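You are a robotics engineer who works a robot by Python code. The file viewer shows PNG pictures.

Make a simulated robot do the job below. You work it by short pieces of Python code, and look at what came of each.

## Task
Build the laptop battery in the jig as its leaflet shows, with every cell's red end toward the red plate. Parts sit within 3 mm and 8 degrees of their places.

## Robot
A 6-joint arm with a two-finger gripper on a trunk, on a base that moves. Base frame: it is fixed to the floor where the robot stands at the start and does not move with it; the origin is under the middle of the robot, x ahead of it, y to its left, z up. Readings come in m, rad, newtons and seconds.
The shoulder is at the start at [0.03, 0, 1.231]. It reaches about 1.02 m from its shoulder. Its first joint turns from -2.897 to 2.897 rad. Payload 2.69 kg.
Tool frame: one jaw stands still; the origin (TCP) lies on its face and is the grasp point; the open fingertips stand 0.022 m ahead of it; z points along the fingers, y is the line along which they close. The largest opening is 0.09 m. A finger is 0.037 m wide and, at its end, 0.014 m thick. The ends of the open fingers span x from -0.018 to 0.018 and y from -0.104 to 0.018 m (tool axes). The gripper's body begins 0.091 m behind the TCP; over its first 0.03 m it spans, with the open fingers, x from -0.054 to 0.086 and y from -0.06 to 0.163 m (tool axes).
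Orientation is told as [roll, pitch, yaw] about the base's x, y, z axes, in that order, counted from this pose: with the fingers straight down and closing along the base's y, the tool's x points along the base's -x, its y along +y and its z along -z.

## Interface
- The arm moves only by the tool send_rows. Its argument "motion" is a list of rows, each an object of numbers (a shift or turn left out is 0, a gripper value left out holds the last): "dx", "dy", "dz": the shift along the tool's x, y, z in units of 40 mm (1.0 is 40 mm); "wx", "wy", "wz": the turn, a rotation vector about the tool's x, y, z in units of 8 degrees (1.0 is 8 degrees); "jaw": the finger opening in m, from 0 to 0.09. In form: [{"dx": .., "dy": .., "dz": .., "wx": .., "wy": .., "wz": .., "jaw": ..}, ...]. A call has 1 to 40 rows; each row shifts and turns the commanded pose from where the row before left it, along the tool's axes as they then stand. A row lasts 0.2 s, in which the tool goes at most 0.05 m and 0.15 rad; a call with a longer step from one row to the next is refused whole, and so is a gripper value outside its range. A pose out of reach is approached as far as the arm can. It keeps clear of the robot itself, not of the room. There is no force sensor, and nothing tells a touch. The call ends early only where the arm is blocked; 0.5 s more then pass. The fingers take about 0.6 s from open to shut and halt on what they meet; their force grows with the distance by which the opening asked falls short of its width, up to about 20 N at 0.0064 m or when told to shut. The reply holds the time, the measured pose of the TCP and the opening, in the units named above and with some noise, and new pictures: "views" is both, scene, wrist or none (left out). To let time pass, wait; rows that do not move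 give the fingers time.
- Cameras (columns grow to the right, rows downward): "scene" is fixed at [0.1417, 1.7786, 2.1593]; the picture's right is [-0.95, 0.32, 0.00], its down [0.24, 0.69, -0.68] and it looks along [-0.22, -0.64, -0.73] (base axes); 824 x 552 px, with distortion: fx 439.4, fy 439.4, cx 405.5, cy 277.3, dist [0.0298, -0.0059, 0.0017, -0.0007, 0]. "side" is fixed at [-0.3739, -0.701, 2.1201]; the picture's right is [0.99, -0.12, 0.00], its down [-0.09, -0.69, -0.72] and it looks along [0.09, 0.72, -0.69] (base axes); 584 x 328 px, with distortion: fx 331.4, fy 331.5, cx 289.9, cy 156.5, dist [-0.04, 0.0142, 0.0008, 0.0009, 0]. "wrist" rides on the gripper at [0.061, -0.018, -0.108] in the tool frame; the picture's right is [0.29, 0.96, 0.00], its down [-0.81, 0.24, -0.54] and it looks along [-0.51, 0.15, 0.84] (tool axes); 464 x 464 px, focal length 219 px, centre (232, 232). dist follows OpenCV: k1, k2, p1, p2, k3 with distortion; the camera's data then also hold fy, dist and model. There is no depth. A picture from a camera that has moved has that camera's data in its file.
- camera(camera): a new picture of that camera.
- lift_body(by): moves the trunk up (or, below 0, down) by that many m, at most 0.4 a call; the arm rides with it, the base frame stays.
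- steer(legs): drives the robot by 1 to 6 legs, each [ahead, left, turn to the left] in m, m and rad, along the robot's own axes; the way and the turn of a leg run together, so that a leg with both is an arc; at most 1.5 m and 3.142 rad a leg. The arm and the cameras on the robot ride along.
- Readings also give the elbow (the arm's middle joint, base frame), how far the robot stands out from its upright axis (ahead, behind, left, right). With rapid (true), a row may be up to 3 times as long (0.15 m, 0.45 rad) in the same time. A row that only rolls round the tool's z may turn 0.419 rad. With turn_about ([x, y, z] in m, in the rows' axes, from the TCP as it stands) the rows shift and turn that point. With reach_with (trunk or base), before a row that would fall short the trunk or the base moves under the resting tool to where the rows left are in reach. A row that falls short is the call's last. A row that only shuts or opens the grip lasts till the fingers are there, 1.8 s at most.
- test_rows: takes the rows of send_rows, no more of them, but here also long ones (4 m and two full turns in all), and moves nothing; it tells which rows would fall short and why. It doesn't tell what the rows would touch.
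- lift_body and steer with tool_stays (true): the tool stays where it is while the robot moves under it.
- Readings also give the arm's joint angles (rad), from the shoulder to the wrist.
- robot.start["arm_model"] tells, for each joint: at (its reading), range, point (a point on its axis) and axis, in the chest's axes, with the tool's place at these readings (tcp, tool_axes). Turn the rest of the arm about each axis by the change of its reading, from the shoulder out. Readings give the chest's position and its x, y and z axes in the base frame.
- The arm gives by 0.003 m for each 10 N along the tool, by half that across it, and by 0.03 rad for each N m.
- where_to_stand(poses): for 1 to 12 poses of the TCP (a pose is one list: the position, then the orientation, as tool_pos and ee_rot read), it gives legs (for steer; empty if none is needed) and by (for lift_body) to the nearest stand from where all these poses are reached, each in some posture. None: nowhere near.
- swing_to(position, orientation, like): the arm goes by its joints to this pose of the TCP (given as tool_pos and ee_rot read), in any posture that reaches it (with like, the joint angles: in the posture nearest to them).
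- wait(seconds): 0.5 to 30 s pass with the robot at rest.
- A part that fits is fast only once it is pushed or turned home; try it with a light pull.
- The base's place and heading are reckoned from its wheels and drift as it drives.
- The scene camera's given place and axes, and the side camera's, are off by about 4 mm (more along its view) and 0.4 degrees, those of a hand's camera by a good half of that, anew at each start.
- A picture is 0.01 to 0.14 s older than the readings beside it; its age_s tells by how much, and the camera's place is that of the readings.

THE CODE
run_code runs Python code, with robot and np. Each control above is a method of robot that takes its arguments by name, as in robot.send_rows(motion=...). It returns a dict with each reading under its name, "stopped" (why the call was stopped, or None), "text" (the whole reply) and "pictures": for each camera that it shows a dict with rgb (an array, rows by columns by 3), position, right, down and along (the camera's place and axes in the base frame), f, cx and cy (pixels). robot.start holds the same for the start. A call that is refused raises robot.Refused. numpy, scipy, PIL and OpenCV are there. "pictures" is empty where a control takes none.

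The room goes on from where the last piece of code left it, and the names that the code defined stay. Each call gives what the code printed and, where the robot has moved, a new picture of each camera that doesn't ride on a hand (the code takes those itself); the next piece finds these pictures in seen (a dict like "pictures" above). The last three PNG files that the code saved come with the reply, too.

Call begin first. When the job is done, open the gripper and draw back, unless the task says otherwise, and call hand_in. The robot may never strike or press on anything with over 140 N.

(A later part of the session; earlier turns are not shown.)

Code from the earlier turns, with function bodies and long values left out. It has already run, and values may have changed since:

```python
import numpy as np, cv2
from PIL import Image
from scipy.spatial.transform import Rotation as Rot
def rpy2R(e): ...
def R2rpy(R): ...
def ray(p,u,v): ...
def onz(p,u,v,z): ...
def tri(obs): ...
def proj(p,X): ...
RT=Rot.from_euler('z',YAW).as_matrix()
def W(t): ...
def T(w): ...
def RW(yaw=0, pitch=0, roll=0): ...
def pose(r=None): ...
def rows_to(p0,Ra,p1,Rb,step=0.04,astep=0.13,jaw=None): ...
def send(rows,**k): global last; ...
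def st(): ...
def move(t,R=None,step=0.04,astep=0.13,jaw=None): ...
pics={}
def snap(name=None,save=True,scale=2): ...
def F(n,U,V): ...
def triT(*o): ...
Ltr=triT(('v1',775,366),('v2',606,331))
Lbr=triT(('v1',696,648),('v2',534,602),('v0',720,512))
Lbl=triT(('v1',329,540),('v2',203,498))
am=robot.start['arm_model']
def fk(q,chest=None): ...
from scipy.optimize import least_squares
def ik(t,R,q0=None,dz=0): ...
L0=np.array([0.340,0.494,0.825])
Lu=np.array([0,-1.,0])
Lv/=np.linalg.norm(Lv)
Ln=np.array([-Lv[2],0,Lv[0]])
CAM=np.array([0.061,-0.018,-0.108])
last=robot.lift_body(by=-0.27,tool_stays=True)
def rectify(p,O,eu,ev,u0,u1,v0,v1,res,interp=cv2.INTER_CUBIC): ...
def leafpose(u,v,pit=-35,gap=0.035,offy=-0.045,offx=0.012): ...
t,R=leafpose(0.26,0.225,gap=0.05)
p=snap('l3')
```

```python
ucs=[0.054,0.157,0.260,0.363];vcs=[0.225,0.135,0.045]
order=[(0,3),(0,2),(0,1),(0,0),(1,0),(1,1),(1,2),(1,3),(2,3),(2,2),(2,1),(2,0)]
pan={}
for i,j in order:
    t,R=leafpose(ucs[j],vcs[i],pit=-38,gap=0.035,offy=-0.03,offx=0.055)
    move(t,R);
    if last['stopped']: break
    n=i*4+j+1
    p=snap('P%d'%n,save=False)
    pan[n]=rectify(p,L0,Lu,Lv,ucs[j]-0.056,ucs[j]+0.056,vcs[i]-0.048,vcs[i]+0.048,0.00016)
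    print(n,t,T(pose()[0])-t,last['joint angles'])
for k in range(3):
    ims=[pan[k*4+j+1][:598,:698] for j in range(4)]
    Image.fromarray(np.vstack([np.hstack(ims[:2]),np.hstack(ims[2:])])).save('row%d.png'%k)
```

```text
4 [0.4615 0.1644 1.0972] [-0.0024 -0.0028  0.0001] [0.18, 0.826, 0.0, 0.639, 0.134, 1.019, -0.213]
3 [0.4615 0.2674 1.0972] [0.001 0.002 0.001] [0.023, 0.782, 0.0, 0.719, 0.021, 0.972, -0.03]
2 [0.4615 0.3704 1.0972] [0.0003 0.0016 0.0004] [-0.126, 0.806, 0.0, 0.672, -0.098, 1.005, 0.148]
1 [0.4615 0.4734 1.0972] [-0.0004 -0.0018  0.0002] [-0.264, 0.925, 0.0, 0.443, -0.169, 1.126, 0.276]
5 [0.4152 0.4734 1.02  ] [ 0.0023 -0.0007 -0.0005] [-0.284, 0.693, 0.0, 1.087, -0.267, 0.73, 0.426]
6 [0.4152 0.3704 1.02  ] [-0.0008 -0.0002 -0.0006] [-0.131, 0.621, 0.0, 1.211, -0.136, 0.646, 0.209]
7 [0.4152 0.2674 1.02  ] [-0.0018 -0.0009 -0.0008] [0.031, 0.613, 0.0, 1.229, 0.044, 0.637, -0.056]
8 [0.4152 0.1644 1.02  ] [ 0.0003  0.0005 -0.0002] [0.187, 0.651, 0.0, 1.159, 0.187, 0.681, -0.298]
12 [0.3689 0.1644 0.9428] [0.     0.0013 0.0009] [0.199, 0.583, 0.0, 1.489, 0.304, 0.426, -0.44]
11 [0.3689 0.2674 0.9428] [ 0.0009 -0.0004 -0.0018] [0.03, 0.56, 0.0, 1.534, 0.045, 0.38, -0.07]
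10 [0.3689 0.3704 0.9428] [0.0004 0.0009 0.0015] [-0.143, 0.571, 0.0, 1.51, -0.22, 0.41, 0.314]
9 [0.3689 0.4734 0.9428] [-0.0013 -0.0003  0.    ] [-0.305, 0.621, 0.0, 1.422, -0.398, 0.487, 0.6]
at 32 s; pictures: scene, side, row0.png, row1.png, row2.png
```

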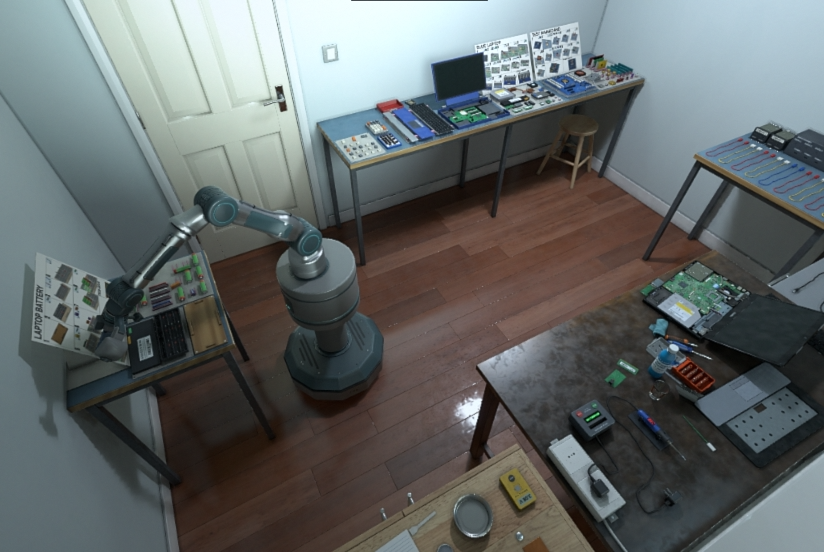

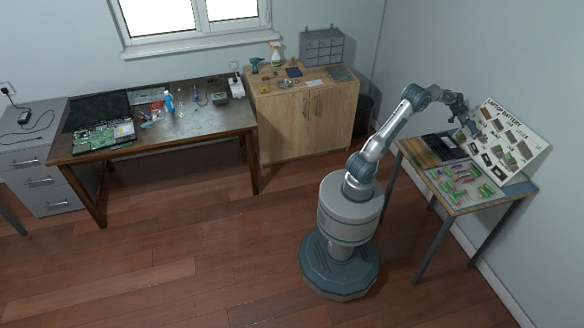

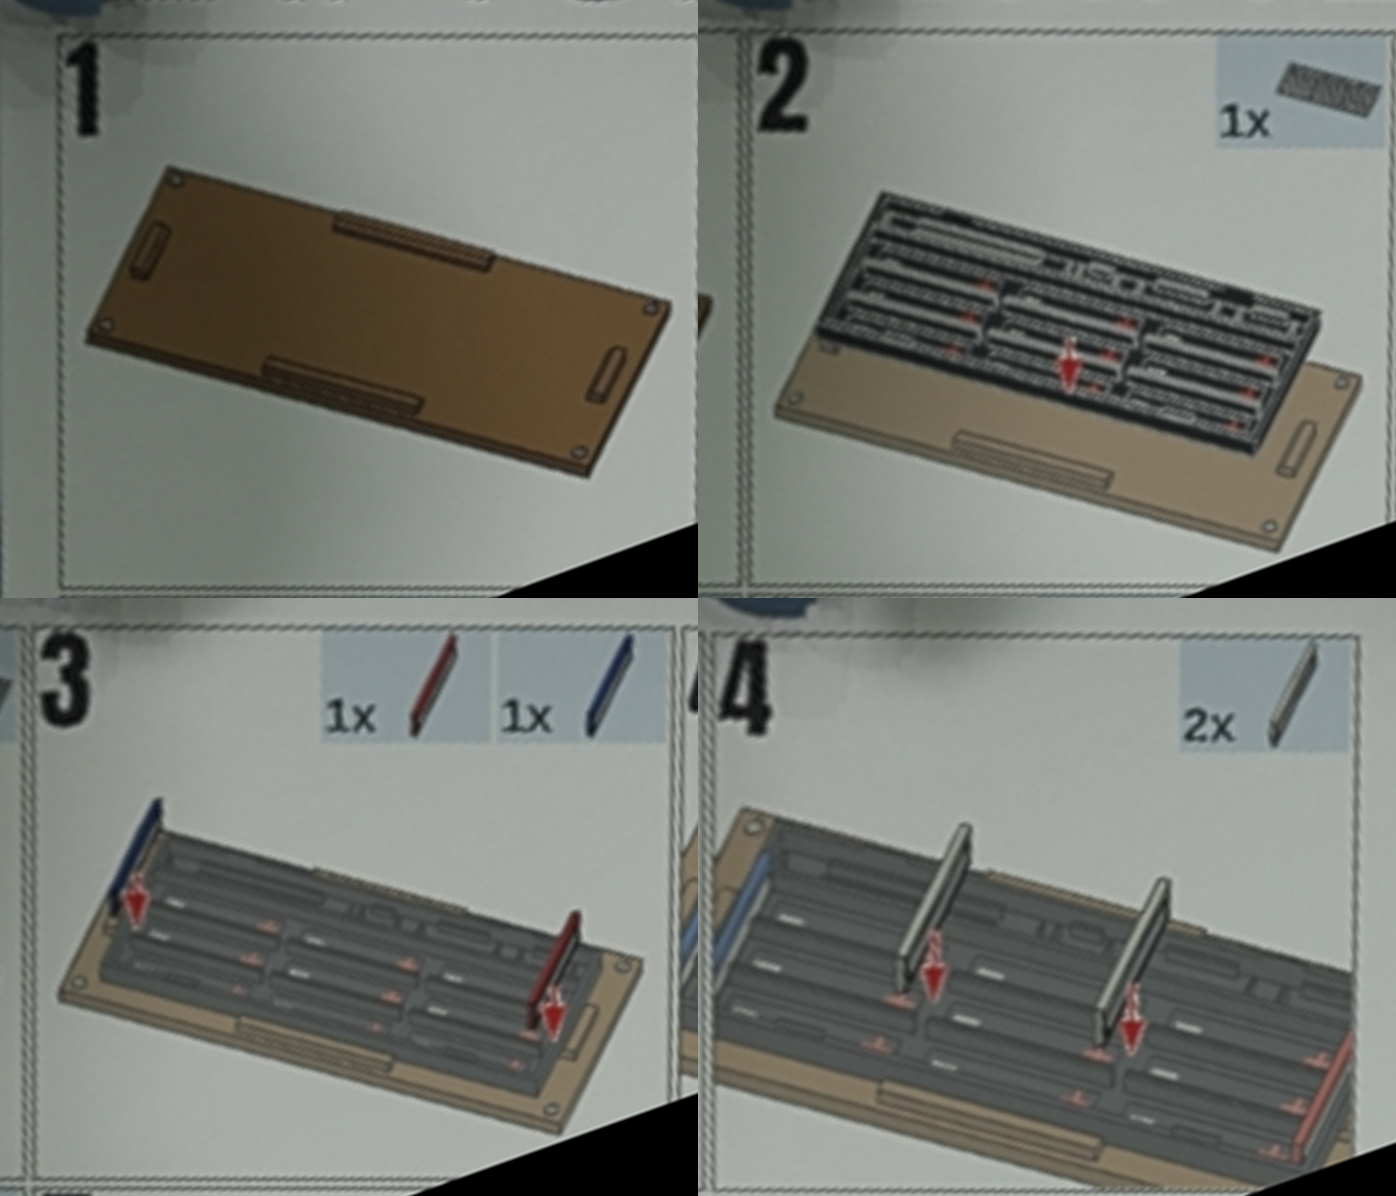

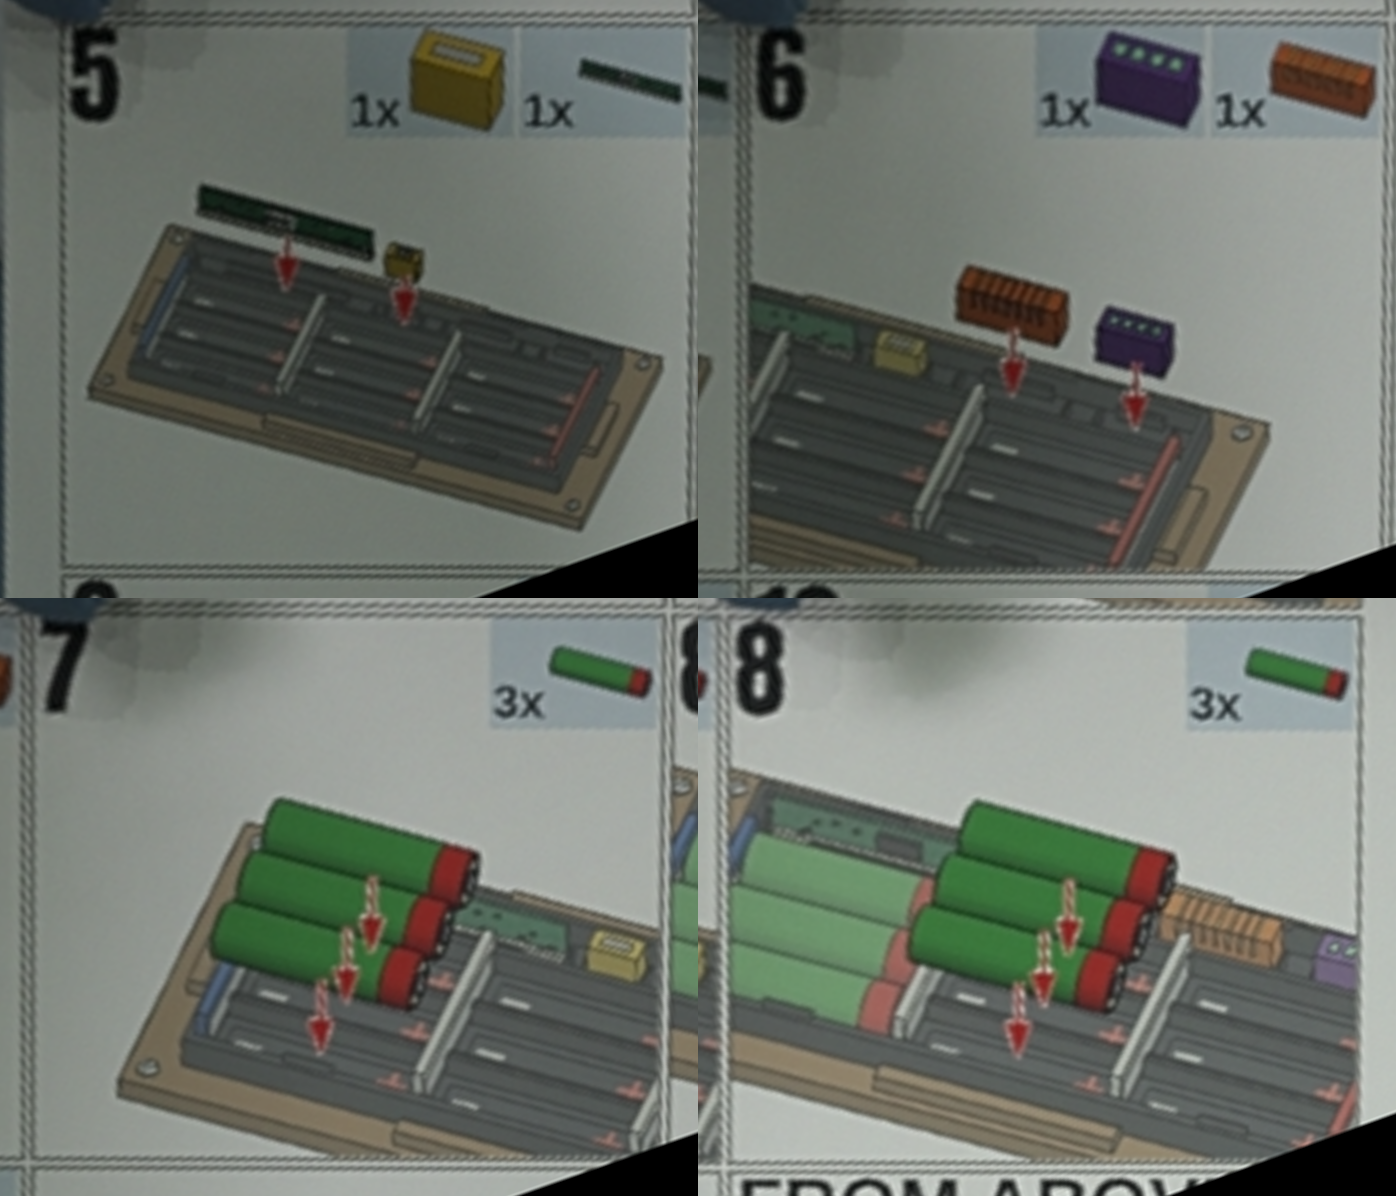

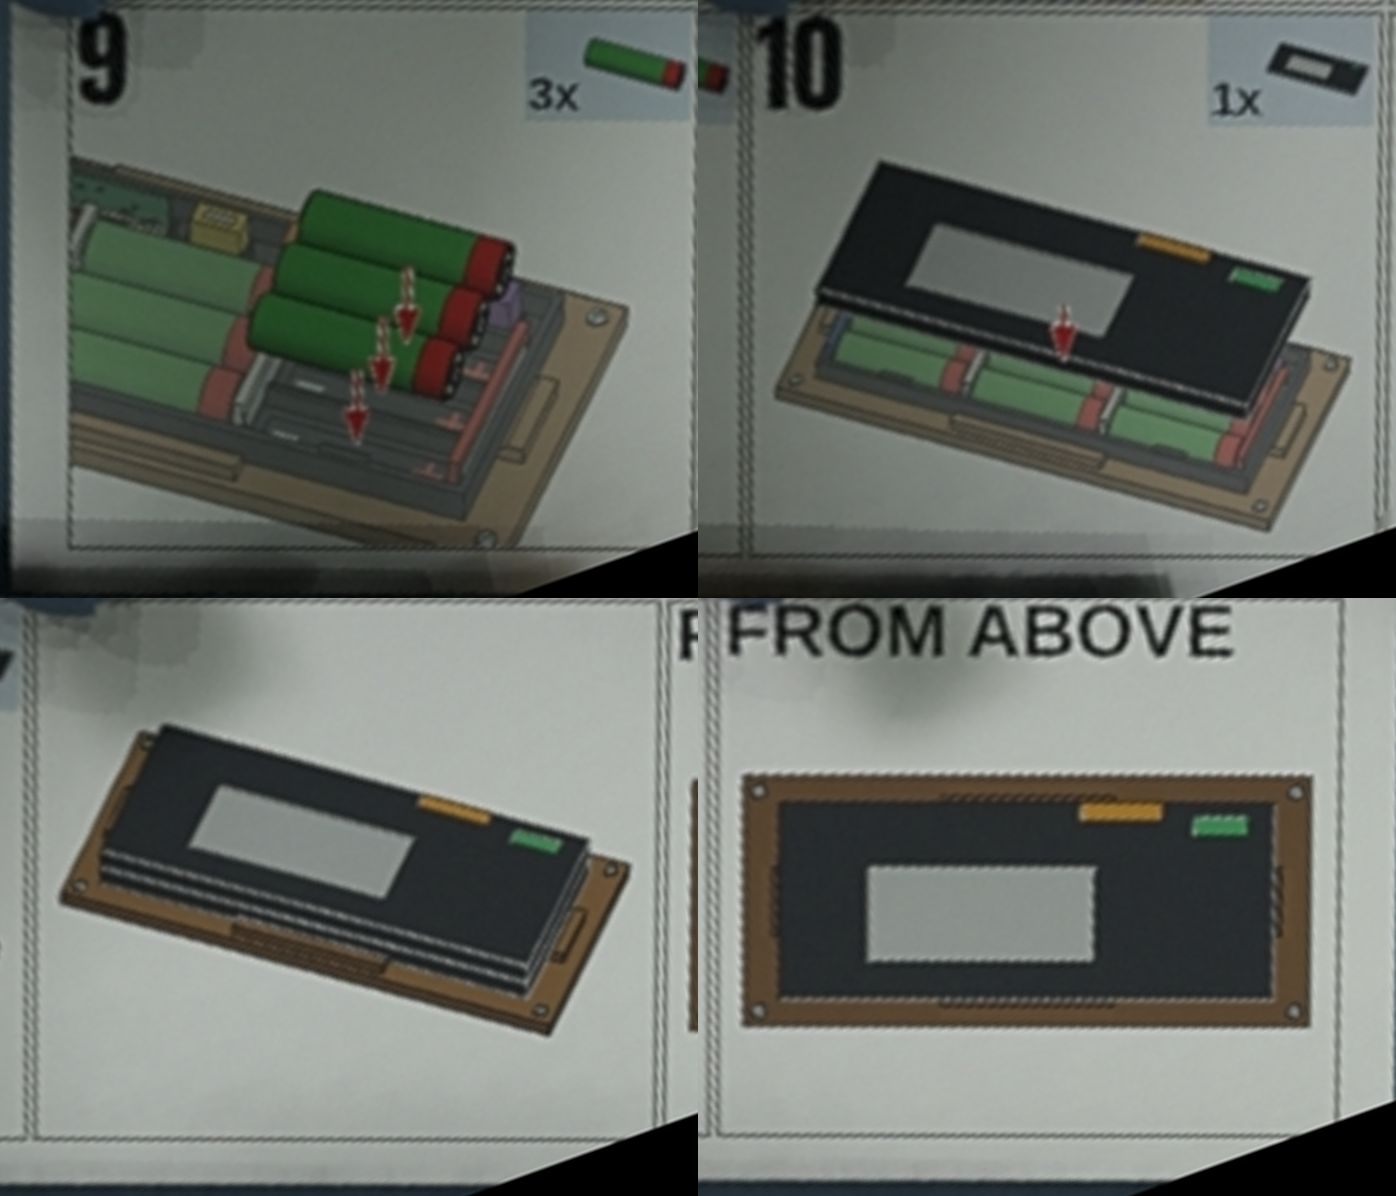

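```python
EA=np.array([1.,0,0]);EB=np.array([0,1.,0]);EZ=np.array([0,0,1.])
from PIL import ImageDraw
def ortho(p,a0,a1,b0,b1,z,res=0.0002,grid=0.01,gamma=1.0,gain=1.0):
    # picture: up = +a, right = -b
    im=rectify(p,np.array([0,0,z]),-EB,EA,-b1,-b0,a0,a1,res)
    if gamma!=1 or gain!=1: im=(np.clip((im/255.*gain),0,1)**gamma*255).astype(np.uint8)
    im=Image.fromarray(im)
    if grid:
        d=ImageDraw.Draw(im)
        for a in np.arange(np.ceil(a0/grid)*grid,a1,grid):
            y=(a1-a)/res;d.line([(0,y),(8,y)],fill=(255,255,0));d.text((10,y-5),'%.0f'%(a*1000),fill=(255,255,0))
        for b in np.arange(np.ceil(b0/grid)*grid,b1,grid):
            x=(b1-b)/res;d.line([(x,0),(x,8)],fill=(255,255,0));d.text((x-8,10),'%.0f'%(b*1000),fill=(255,255,0))
            for a in np.arange(np.ceil(a0/grid)*grid,a1,grid):
                y=(a1-a)/res;d.point([(x,y),(x+1,y),(x-1,y),(x,y+1),(x,y-1)],fill=(0,255,255))
    return im
def goto(t,R=None,tol=0.0006,atol=0.004,n=3,**k):
    R=pose()[1] if R is None else R
    move(t,R,**k)
    for i in range(n):
        if last['stopped']: break
        p,Rc=pose()
        if np.linalg.norm(p-W(t))<tol and Rot.from_matrix(Rc.T@R).magnitude()<atol: break
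        move(t,R)
move([0.28,0.46,0.98],RW(0,-15));
move([0.25,0.46,0.92],RW(0,0));st();snap('s1')
move([0.13,0.46,0.92],RW(0,0));st();snap('s2')
ortho(pics['s1'],0.12,0.34,0.30,0.58,0.83,res=0.00022,gamma=0.55).save('o1.png')
```

```text
T [0.2517 0.4614 0.9219] rpy [-0.17  0.46 -0.23] w 0.0899 q [-0.272, 0.665, 0.0, 1.265, 0.0, 1.215, 0.272]
T [0.1298 0.4585 0.9176] rpy [-0.11 -0.23  0.34] w 0.0899 q [-0.332, 0.384, 0.0, 1.745, -0.003, 1.007, 0.325]
at 36 s; pictures: scene, side, s1.png, s2.png, o1.png
```

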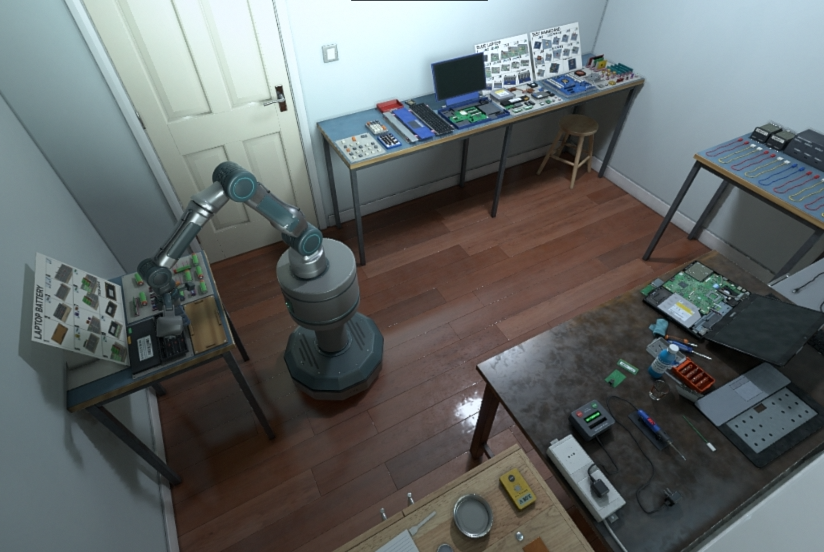

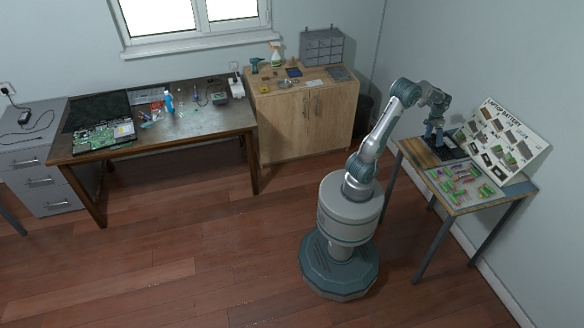

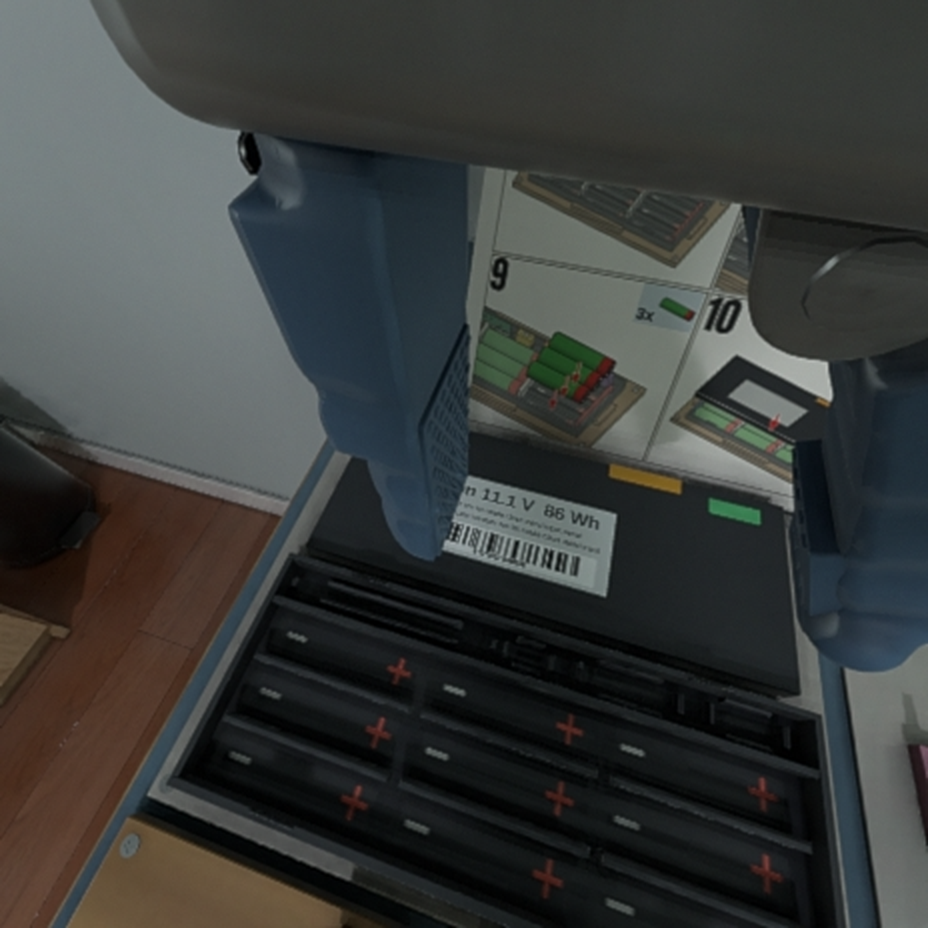

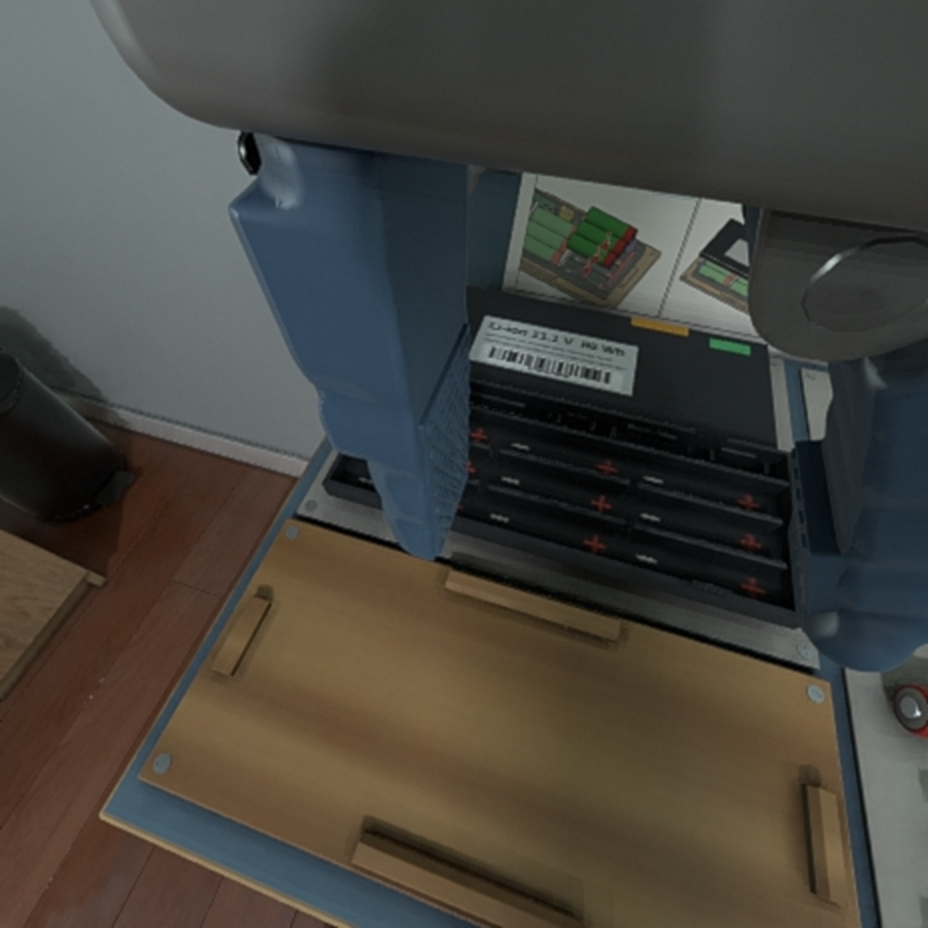

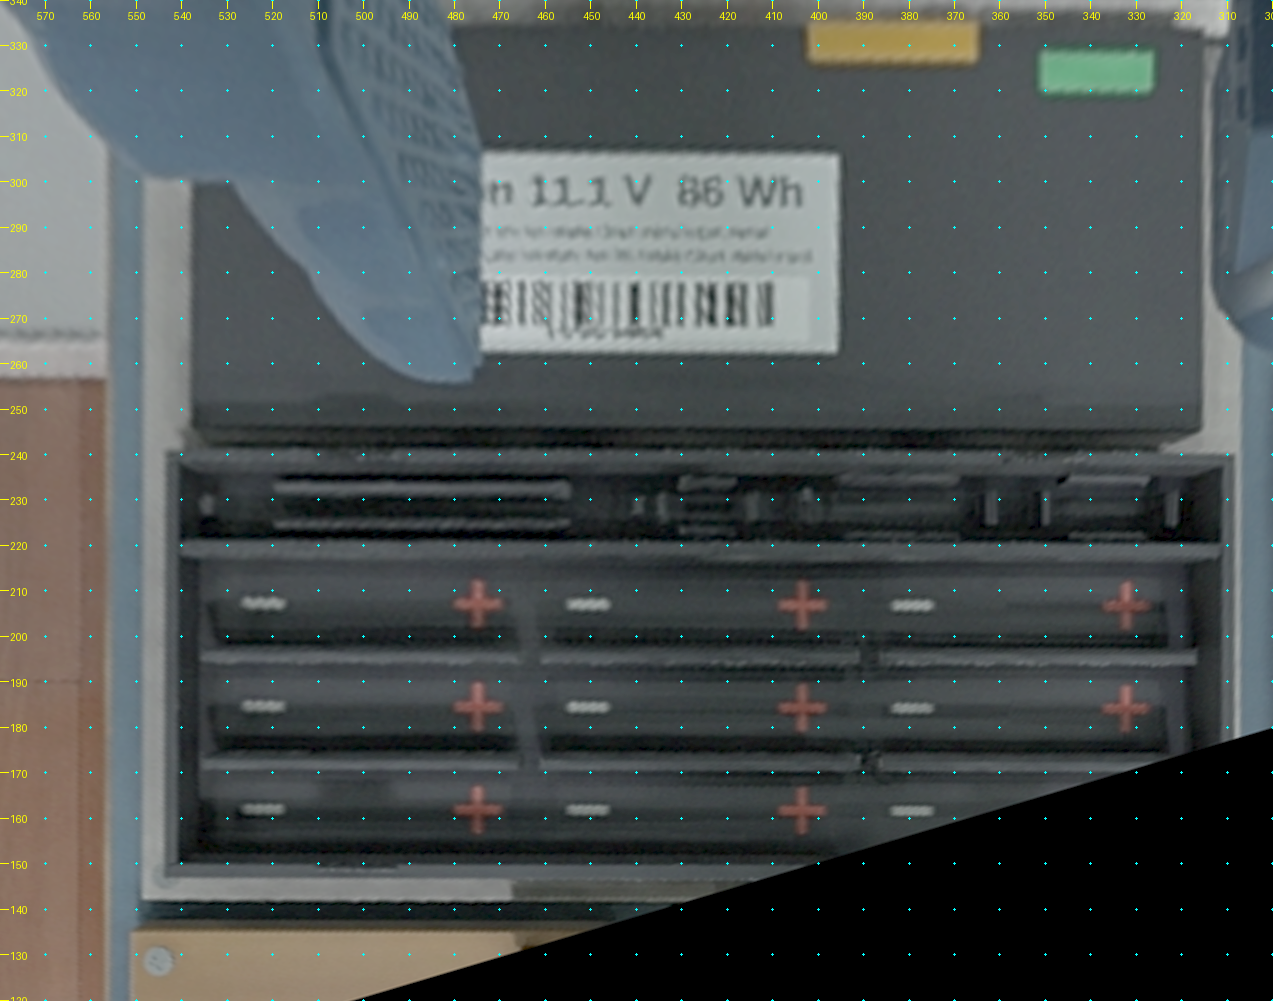

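```python
move([0.13,0.20,0.94],RW(0,0));st();snap('s3')
move([0.13,0.08,0.94],RW(0,0));snap('s4',save=False)
move([0.29,0.10,0.94],RW(0,0));snap('s5',save=False)
move([0.29,0.22,0.94],RW(0,0));snap('s6')
ortho(pics['s3'],0.02,0.20,0.0,0.31,0.83,res=0.00022,gamma=0.8).save('o1.png')
ortho(pics['s6'],0.15,0.35,0.0,0.31,0.83,res=0.00022,gamma=0.8).save('o2.png')
```

```text
T [0.1297 0.1997 0.9412] rpy [ 0.17 -0.23 -0.17] w 0.0899 q [0.173, 0.316, 0.0, 1.784, 0.005, 1.037, -0.176]
at 42 s; pictures: scene, side, s6.png, o1.png, o2.png
```

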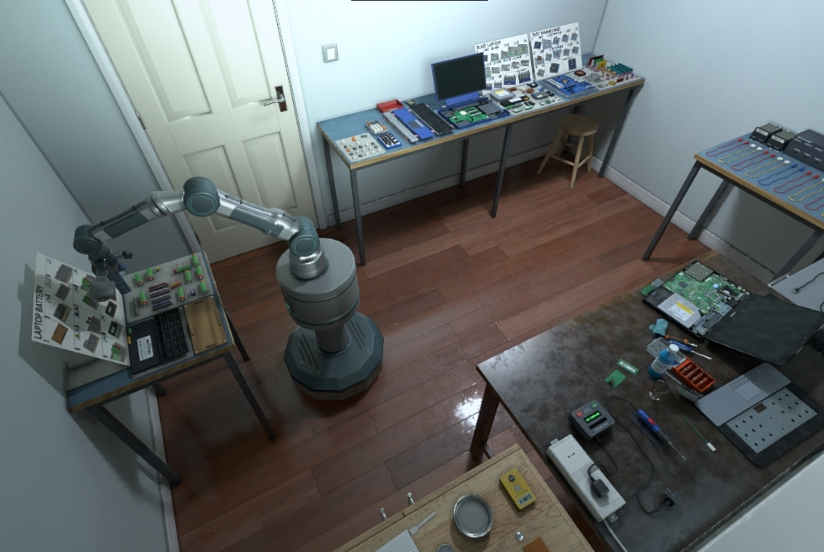

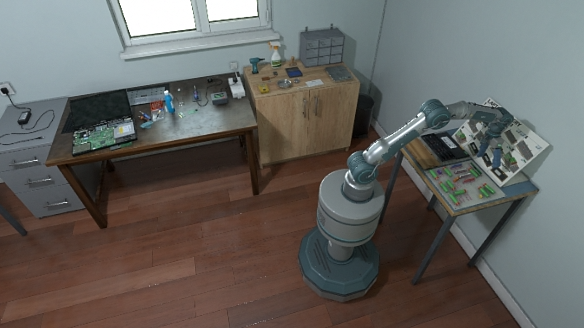

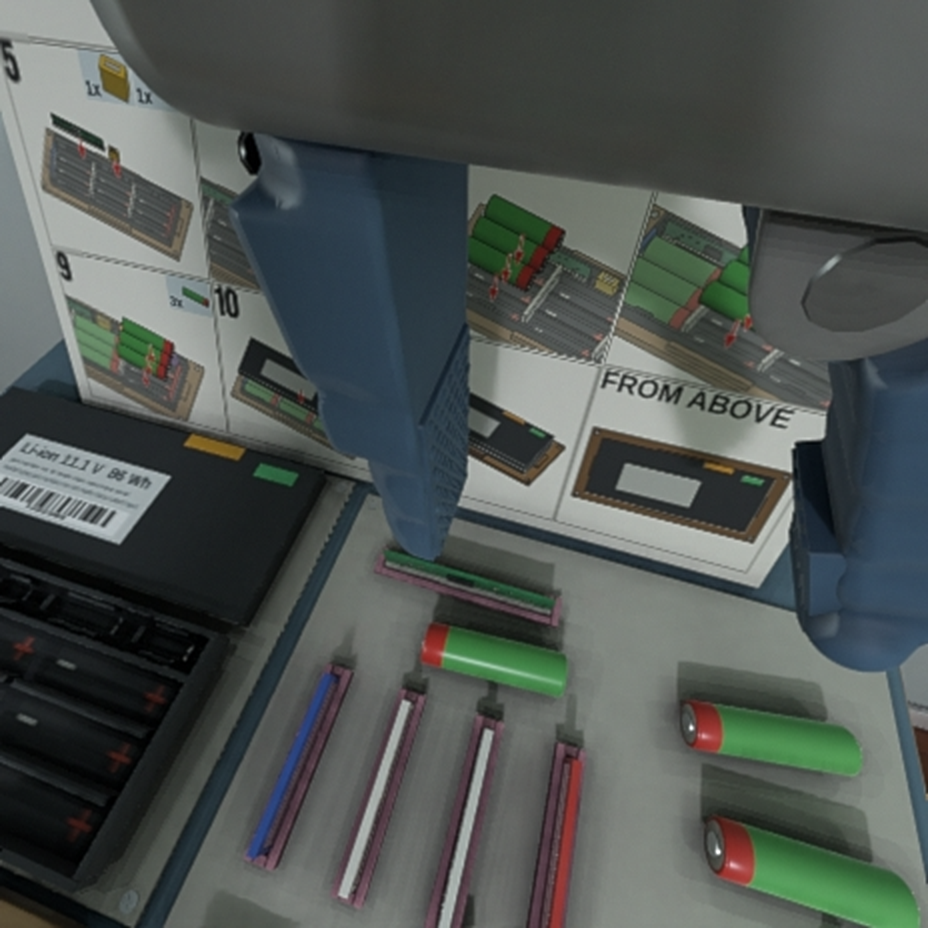

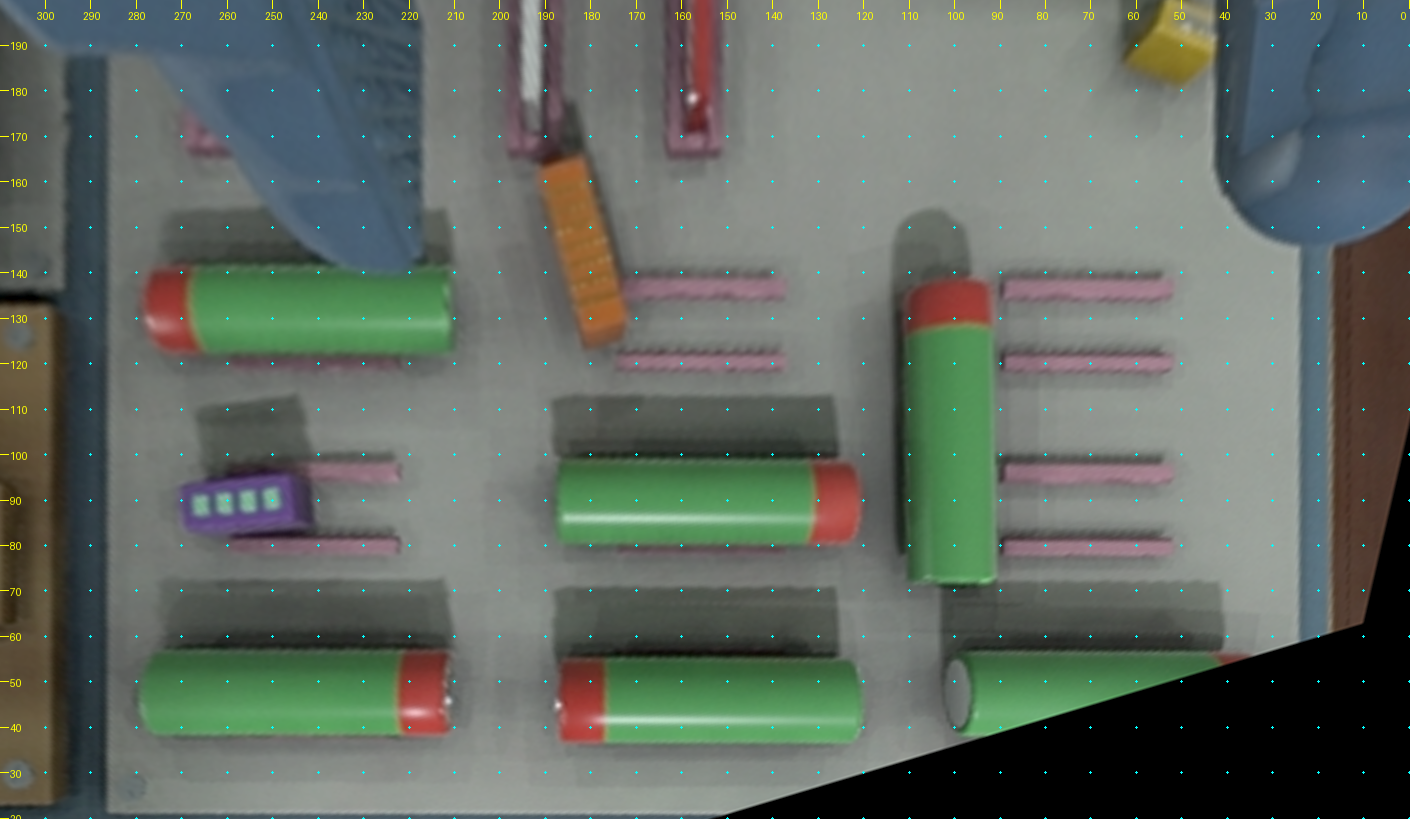

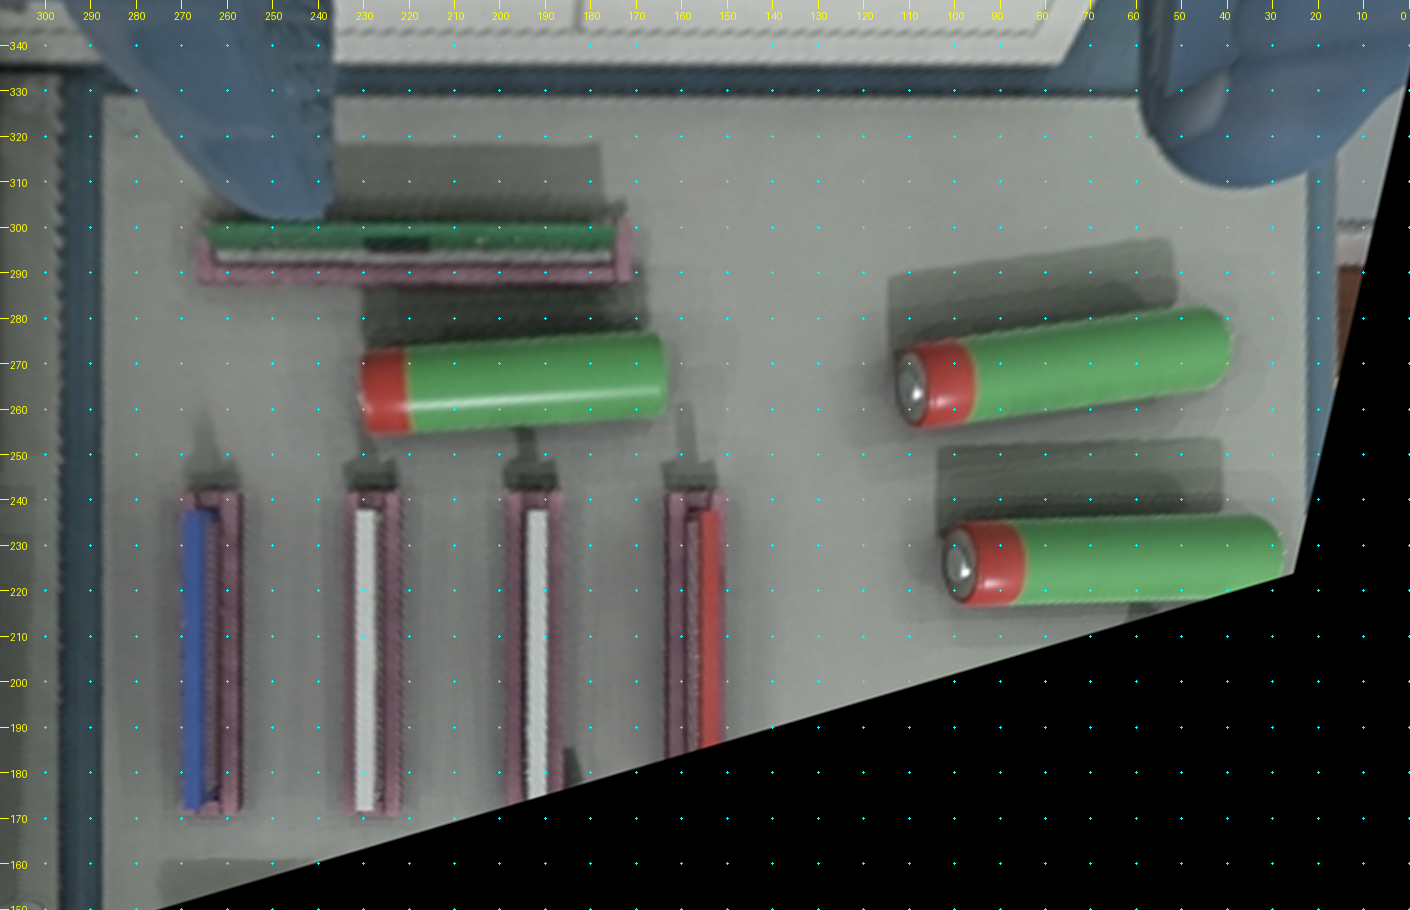

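```python
def camabove(P,R,dist,ang=8):
    # TCP so that point P lies 'dist' from the camera, 'ang' degrees from the tool's z toward the fingers
    Rt=RT.T@R
    d=np.array([-np.sin(np.radians(ang)),0.0,np.cos(np.radians(ang))])
    return np.asarray(P)-Rt@(CAM+d*dist)
cal=['s1','s2']
move([0.2,0.3,0.96],RW(0))
C=np.array([0.175,0.43,0.828])
i=0
for yaw,pit,rol,dist in[(0,0,0,0.19),(0,0,0,0.30),(-45,0,0,0.22),(-90,0,0,0.20),(-90,0,0,0.29),(-135,0,0,0.24),(-45,-15,0,0.25),(0,18,0,0.22),(0,-18,0,0.24),(0,0,18,0.23),(0,0,-18,0.24),(45,0,0,0.22),(90,0,0,0.19),(90,0,0,0.29),(135,0,0,0.24),(90,-15,0,0.22),(90,15,0,0.22)]:
    R=RW(yaw,pit,rol);t=camabove(C,R,dist)
    move(t,R)
    if last['stopped']:break
    last=robot.wait(seconds=0.5)
    n='c%d'%i;i+=1;snap(n,save=False);cal.append(n)
    print(n,t,last['joint angles'])
ims=[pics[n]['rgb'][::-1,::-1] for n in cal[2:14]]
Image.fromarray(np.vstack([np.hstack(ims[k*4:k*4+4]) for k in range(3)])).save('m.png')
```

```text
c0 [0.2096 0.448  0.9082] [-0.271, 0.56, 0.0, 1.482, 0.002, 1.094, 0.258]
c1 [0.1942 0.448  1.0171] [-0.279, 0.452, 0.0, 1.365, -0.005, 1.323, 0.279]
c2 [0.2092 0.4212 0.9379] [-0.229, 0.522, 0.0, 1.464, 0.005, 1.154, 1.007]
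c3 [0.193  0.3968 0.9181] [-0.19, 0.487, 0.0, 1.581, 0.0, 1.066, 1.756]
c4 [0.193  0.4094 1.0072] [-0.215, 0.426, 0.0, 1.428, 0.0, 1.283, 1.78]
c5 [0.1682 0.3978 0.9577] [-0.202, 0.403, 0.0, 1.607, 0.002, 1.133, 2.557]
c6 [0.1801 0.4504 0.9696] [-0.387, 0.387, 0.0, 1.613, -0.276, 1.042, 1.299]
c7 [0.2378 0.448  0.9231] [-0.232, 0.833, 0.0, 0.984, 0.072, 1.628, 0.222]
c8 [0.1612 0.448  0.9598] [-0.339, 0.262, 0.0, 1.838, -0.154, 0.75, 0.429]
c9 [0.204  0.4101 0.9475] [-0.089, 0.478, 0.0, 1.546, 0.351, 1.107, -0.079]
c10 [0.2026 0.4872 0.9458] [-0.447, 0.627, 0.0, 1.302, -0.291, 1.363, 0.529]
c11 [0.1838 0.4642 0.9379] [-0.309, 0.489, 0.0, 1.518, 0.003, 1.133, -0.48]
c12 [0.157  0.4646 0.9082] [-0.326, 0.456, 0.0, 1.66, -0.003, 1.026, -1.246]
c13 [0.157  0.4506 1.0072] [-0.3, 0.372, 0.0, 1.51, 0.002, 1.258, -1.276]
c14 [0.1428 0.4368 0.9577] [-0.286, 0.36, 0.0, 1.669, 0.0, 1.114, -2.072]
c15 [0.157  0.4309 0.942 ] [-0.155, 0.382, 0.0, 1.702, 0.3, 1.033, -1.569]
c16 [0.157  0.4878 0.9263] [-0.463, 0.517, 0.0, 1.531, -0.251, 1.215, -1.007]
at 82 s; pictures: scene, side, m.png
```

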